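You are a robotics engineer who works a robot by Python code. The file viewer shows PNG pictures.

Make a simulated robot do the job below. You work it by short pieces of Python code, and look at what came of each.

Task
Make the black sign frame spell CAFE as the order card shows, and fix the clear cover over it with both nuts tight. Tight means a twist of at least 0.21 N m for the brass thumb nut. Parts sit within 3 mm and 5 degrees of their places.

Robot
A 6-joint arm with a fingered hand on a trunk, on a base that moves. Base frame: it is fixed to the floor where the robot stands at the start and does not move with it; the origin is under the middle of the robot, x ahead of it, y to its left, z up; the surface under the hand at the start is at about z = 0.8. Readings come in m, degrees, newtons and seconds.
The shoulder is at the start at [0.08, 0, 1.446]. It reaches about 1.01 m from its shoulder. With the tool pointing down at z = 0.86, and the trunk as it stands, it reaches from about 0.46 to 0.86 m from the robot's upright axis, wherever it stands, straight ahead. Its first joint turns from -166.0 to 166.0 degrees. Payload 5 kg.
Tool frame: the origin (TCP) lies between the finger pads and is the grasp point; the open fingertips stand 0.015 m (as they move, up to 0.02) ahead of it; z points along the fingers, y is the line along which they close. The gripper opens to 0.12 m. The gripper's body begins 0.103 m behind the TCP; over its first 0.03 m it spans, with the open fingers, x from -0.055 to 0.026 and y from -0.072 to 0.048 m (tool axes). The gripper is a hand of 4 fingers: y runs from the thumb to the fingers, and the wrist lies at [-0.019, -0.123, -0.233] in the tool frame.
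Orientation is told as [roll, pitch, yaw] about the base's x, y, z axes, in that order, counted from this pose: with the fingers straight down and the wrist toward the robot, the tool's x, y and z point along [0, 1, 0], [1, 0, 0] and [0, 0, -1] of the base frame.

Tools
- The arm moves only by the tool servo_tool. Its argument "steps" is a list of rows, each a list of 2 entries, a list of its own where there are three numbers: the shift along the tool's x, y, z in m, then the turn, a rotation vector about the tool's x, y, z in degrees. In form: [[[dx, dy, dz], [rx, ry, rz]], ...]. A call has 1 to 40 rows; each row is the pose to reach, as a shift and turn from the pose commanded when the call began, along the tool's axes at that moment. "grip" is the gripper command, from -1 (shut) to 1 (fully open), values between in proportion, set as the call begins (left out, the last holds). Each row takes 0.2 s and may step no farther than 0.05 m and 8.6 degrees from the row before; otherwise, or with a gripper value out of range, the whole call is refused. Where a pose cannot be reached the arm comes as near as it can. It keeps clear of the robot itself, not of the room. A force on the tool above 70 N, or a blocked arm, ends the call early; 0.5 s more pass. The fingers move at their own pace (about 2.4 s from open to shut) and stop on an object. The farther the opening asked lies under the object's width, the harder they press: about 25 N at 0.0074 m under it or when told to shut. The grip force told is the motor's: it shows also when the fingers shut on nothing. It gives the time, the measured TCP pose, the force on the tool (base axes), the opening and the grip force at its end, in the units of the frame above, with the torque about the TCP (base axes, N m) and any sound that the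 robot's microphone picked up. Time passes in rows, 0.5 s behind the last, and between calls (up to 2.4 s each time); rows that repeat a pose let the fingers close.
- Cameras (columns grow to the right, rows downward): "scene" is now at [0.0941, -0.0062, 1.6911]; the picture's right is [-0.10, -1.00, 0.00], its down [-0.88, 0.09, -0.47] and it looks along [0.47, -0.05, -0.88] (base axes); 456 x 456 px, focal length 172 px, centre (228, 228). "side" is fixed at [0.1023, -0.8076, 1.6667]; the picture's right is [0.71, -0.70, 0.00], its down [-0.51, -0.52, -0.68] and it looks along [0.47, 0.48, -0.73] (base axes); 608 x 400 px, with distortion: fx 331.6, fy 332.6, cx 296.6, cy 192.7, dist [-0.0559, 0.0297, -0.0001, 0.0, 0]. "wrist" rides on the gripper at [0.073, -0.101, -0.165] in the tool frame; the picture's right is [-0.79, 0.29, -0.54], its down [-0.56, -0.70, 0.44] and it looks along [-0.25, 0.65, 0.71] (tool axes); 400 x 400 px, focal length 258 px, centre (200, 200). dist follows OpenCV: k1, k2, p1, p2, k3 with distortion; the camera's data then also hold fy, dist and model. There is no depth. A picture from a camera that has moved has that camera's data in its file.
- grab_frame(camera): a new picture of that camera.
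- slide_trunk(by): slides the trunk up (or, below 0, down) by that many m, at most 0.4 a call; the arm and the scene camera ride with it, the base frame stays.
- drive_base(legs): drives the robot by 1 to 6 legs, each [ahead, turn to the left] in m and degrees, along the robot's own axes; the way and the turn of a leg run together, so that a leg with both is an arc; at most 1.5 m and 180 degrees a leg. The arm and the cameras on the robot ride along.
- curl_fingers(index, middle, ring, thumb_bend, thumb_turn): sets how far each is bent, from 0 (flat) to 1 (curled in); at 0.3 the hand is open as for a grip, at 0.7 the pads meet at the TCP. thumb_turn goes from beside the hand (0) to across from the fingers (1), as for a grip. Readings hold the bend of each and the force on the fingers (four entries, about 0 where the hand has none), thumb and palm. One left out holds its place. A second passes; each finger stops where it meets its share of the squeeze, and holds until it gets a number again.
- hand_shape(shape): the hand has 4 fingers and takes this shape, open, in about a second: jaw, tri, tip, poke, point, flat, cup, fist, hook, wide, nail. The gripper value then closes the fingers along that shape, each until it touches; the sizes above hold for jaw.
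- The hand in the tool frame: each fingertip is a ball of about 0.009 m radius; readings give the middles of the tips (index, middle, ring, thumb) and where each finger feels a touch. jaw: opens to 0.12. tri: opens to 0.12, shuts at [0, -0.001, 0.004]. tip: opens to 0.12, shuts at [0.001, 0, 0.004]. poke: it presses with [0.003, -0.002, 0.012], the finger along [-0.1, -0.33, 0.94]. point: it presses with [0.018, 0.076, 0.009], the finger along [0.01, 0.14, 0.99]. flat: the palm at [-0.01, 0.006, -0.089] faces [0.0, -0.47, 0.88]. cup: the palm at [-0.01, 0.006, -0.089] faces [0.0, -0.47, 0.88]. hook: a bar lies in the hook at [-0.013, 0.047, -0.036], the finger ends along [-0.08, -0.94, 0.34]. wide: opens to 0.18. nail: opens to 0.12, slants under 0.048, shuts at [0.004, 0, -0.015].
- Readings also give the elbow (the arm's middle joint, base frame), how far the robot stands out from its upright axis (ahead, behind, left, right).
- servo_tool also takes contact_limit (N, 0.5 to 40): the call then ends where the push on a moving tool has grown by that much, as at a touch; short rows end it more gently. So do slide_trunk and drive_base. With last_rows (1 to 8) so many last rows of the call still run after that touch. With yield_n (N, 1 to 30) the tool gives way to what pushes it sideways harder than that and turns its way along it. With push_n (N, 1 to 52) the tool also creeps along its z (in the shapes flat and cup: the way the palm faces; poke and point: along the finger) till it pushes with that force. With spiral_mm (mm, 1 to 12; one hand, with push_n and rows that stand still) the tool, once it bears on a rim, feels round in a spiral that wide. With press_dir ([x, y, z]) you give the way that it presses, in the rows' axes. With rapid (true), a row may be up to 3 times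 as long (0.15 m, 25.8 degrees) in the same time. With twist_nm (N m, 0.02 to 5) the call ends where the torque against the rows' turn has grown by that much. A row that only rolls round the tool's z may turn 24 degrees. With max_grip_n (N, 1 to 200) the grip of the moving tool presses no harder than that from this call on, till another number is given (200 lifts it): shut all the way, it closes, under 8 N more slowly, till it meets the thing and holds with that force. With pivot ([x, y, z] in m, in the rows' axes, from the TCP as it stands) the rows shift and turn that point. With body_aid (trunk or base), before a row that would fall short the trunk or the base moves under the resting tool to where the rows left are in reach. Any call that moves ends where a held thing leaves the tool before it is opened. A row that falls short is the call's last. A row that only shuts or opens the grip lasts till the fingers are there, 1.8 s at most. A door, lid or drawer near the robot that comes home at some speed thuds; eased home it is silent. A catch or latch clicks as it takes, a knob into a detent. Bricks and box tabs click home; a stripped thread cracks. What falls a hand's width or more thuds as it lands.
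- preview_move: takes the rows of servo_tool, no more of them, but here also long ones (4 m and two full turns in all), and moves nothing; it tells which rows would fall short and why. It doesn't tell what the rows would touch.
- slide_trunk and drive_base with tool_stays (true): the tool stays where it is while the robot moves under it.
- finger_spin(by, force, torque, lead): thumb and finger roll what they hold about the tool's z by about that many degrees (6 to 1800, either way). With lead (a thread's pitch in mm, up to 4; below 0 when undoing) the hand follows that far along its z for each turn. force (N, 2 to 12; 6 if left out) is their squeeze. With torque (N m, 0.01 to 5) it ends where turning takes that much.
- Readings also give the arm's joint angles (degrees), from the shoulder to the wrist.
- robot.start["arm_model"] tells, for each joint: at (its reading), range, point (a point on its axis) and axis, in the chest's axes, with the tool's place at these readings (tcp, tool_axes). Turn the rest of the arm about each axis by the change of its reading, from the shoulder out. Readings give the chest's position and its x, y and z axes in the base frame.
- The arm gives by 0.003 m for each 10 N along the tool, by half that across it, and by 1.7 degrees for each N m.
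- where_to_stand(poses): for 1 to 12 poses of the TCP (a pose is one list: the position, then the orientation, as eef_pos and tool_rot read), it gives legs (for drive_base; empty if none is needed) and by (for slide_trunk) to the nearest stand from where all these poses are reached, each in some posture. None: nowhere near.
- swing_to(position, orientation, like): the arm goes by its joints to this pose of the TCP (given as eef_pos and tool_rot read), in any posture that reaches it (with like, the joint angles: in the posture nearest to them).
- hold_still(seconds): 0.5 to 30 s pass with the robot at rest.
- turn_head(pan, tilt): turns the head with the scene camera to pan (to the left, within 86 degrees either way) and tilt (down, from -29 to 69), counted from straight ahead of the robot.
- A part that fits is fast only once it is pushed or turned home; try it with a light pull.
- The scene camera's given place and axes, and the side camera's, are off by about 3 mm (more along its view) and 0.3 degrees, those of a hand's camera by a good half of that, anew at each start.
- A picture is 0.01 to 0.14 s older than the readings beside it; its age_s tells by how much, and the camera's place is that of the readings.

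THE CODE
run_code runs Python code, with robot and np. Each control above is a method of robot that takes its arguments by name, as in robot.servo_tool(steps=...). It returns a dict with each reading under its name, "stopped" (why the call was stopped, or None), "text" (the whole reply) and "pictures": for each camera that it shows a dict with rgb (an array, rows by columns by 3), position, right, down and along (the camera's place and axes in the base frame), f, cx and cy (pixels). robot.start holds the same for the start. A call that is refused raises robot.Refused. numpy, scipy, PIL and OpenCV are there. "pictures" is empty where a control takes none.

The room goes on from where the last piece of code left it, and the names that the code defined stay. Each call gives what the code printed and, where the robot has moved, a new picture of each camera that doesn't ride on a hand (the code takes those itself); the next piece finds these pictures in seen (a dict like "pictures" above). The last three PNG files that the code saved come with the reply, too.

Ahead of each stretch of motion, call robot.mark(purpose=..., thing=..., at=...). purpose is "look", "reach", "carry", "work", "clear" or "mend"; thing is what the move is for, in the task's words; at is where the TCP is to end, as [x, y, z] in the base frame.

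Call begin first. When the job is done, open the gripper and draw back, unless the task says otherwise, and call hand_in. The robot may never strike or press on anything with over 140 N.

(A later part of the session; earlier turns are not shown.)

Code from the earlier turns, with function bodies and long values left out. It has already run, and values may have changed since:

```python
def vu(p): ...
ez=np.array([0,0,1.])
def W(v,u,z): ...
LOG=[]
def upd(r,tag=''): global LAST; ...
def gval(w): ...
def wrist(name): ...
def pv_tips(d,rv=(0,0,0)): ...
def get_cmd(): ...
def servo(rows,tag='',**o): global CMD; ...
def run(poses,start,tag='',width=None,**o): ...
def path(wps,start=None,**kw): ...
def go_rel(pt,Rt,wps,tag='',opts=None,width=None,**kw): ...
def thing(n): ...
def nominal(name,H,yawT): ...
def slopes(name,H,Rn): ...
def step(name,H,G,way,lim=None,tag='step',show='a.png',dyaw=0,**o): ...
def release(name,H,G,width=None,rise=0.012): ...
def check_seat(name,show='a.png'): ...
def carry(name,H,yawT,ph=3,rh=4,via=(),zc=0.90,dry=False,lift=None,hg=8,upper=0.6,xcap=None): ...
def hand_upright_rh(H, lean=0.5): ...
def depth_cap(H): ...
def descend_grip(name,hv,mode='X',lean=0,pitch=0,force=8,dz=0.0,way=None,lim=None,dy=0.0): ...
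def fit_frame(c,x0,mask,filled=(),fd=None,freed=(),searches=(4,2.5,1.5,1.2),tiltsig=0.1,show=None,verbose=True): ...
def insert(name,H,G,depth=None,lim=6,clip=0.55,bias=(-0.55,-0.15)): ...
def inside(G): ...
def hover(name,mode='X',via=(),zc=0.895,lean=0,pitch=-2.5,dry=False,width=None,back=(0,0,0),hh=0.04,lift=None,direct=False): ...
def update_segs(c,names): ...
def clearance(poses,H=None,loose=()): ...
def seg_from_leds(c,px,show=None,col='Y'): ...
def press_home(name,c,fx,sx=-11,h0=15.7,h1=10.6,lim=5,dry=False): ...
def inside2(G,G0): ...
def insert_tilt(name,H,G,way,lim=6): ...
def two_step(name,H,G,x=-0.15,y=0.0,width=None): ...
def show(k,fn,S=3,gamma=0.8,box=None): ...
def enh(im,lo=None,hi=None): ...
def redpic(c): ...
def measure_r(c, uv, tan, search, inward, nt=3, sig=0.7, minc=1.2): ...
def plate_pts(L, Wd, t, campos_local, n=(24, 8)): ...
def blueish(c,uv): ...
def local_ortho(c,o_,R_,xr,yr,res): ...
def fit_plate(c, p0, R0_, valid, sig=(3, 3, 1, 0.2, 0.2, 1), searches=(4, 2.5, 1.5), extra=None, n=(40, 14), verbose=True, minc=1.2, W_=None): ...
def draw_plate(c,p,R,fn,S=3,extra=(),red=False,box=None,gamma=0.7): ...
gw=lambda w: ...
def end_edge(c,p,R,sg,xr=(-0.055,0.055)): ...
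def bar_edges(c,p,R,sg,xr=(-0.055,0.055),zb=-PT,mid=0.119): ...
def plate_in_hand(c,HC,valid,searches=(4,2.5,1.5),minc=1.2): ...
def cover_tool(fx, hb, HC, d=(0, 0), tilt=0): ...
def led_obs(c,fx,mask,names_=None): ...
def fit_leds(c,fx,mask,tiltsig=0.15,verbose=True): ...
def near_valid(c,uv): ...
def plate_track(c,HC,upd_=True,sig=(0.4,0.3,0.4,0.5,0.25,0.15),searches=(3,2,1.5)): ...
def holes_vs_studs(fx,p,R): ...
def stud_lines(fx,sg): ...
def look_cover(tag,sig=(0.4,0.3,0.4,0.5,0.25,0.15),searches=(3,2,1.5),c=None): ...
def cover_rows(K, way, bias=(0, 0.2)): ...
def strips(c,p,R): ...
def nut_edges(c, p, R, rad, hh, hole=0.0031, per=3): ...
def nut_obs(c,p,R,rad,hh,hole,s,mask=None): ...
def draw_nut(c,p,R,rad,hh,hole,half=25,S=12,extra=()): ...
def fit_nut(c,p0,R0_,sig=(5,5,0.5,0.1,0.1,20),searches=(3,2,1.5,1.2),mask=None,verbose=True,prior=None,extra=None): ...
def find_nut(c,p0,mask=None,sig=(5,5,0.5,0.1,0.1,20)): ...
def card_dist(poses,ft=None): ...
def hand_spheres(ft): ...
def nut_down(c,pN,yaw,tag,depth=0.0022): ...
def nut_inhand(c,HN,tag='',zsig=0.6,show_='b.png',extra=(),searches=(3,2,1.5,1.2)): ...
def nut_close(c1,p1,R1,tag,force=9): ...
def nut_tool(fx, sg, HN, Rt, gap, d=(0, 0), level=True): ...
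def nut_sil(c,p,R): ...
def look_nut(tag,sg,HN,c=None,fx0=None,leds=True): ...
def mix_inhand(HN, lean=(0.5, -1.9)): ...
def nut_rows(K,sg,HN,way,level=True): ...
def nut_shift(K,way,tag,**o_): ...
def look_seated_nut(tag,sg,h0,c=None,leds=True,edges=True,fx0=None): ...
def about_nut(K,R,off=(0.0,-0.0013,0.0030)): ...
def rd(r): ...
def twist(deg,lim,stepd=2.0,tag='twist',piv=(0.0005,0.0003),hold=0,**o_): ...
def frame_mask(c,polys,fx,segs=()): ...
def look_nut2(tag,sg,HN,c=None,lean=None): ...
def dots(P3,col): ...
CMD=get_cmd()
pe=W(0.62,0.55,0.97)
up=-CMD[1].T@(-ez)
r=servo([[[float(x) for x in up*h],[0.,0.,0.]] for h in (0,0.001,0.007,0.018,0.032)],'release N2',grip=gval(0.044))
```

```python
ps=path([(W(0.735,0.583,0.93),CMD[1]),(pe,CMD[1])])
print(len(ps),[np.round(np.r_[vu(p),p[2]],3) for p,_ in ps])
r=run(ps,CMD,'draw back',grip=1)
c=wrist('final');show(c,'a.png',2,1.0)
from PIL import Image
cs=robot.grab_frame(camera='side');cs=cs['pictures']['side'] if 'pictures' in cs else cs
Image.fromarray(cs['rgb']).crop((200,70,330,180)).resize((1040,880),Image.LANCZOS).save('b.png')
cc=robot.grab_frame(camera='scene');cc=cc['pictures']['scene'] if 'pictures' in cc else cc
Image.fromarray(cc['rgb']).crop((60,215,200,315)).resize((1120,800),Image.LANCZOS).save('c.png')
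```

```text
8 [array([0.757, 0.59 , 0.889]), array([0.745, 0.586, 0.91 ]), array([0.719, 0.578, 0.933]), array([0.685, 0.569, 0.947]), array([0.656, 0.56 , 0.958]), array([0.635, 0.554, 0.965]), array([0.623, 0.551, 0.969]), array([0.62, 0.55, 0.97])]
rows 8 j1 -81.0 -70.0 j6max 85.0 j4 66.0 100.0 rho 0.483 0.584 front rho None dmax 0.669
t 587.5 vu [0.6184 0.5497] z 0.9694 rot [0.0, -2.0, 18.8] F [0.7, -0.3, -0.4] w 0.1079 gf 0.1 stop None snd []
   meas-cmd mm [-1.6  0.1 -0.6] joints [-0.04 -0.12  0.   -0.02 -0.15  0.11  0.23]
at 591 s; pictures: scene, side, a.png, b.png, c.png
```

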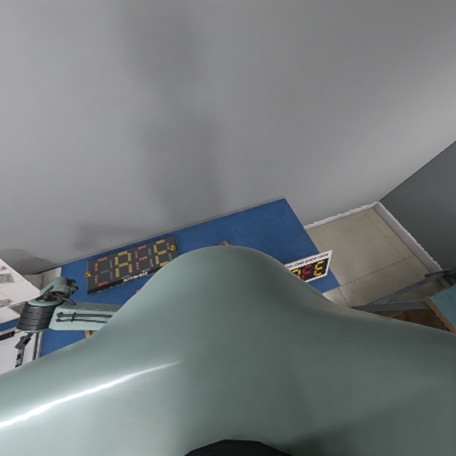

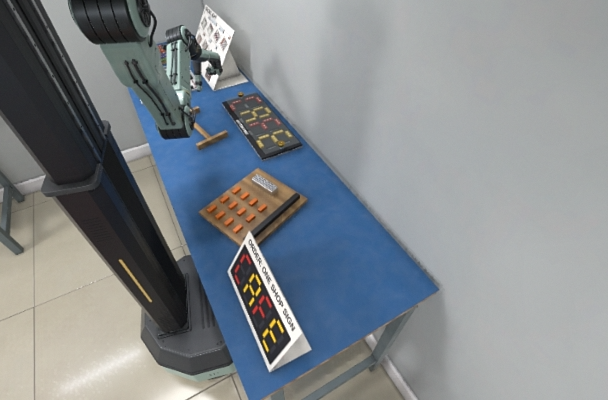

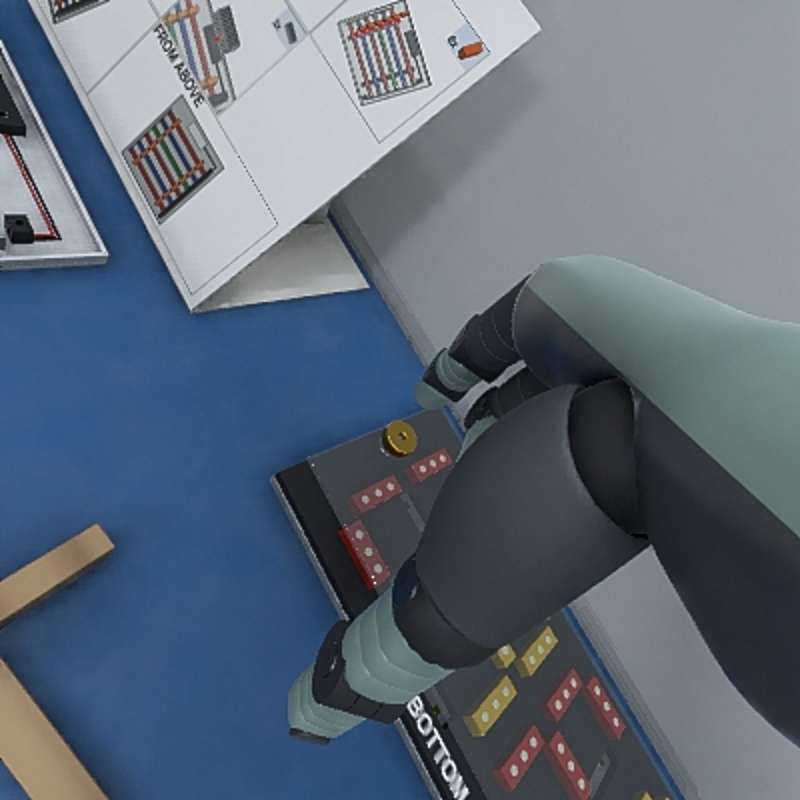

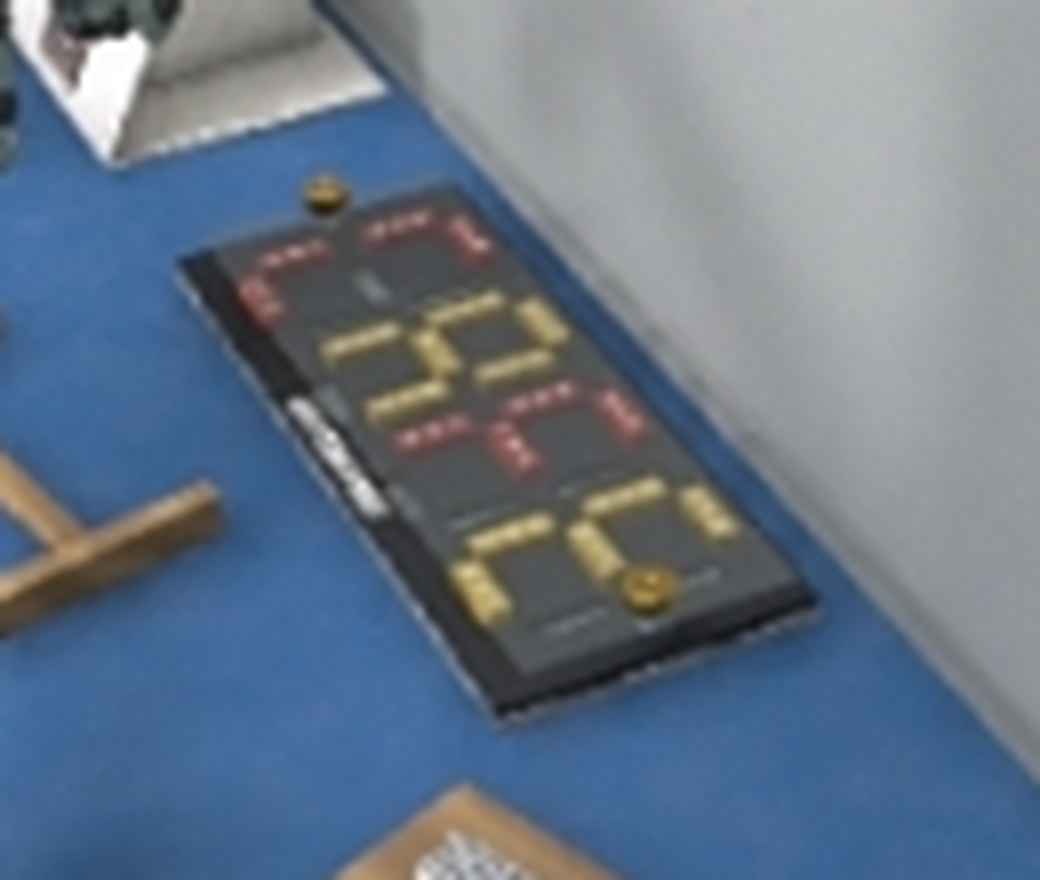

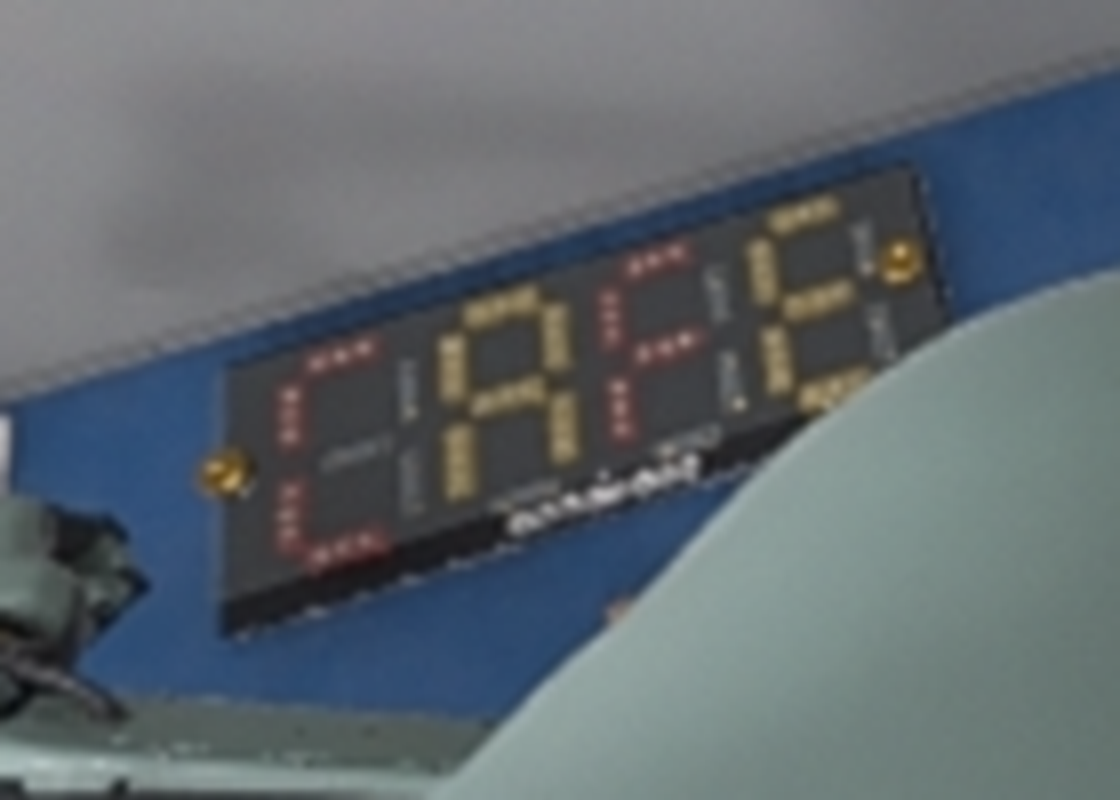

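```python
s0=robot.start['pictures']['side']['rgb']
A_=Image.fromarray(s0).crop((110,0,450,400)).resize((680,800),Image.LANCZOS);B_=Image.fromarray(cs['rgb']).crop((110,0,450,400)).resize((680,800),Image.LANCZOS)
im=Image.new('RGB',(1360,800));im.paste(A_,(0,0));im.paste(B_,(680,0));im.save('a.png')
print([(t,r_.get('sounds')) for t,r_ in LOG if r_.get('sounds')])
print([k for k in set(k for _,r_ in LOG for k in r_)])
```

```text
[]
['trunk travel left (down, up)', 'fingers rolled', 'stopped in row 13', 'chest position', 'finger forces', 'stands out', 'stopped', 'fingertips', 'mean force', 'gripper_width', 'force', 'robot x, y, heading', 'stopped in row 6', 'eef_pos', 'strokes', 'torque', 'stopped in row 2', 'joint angles', 'elbow', 'grip_force', 'stopped in row 8', 'head pan, tilt', 'time_s', 'shape', "joints allow a turn about the tool's z of", 'stopped in row 10', 'tool_rot', 'text', 'bend', 'stopped in row 20', 'touch', 'chest axes']
at 591 s; pictures: a.png
```

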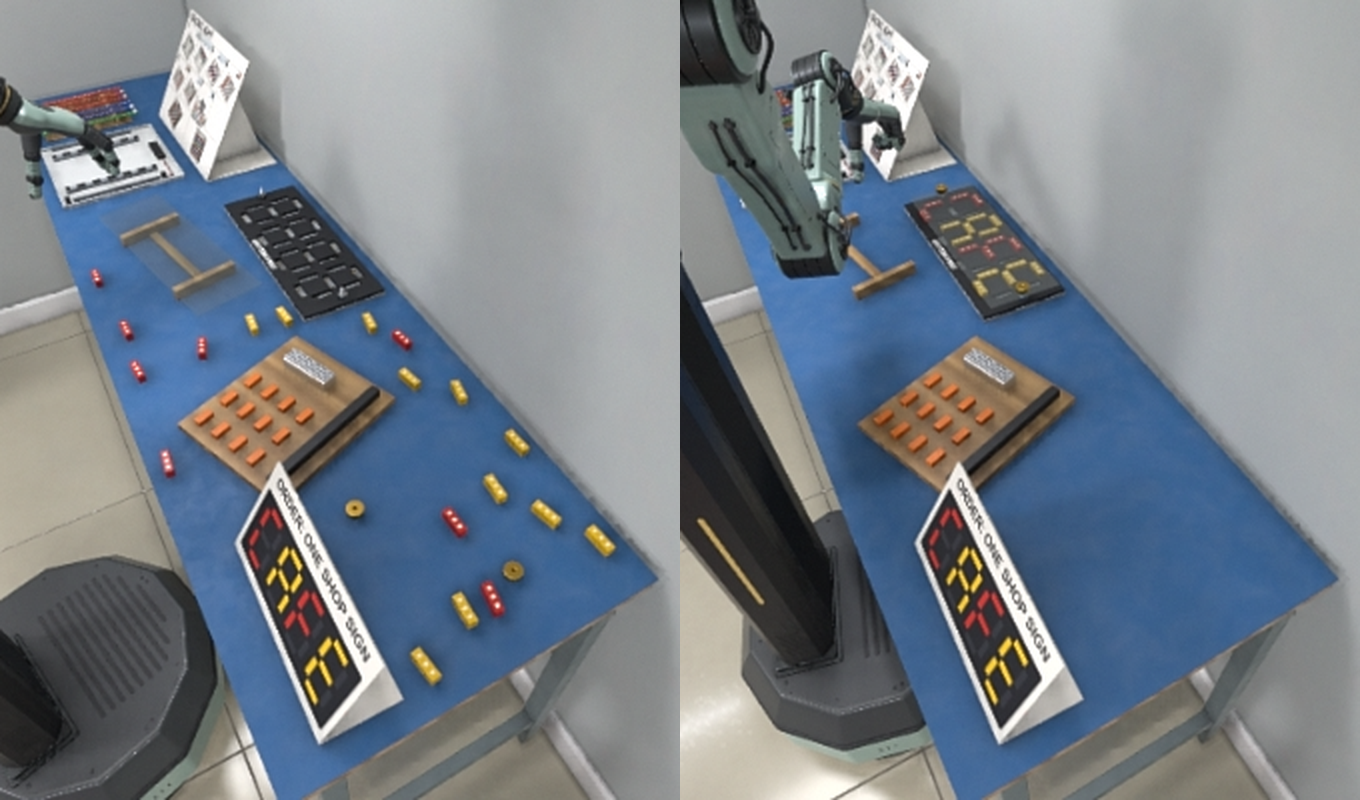

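Request:
hand_in()

```text
Handed in.
```

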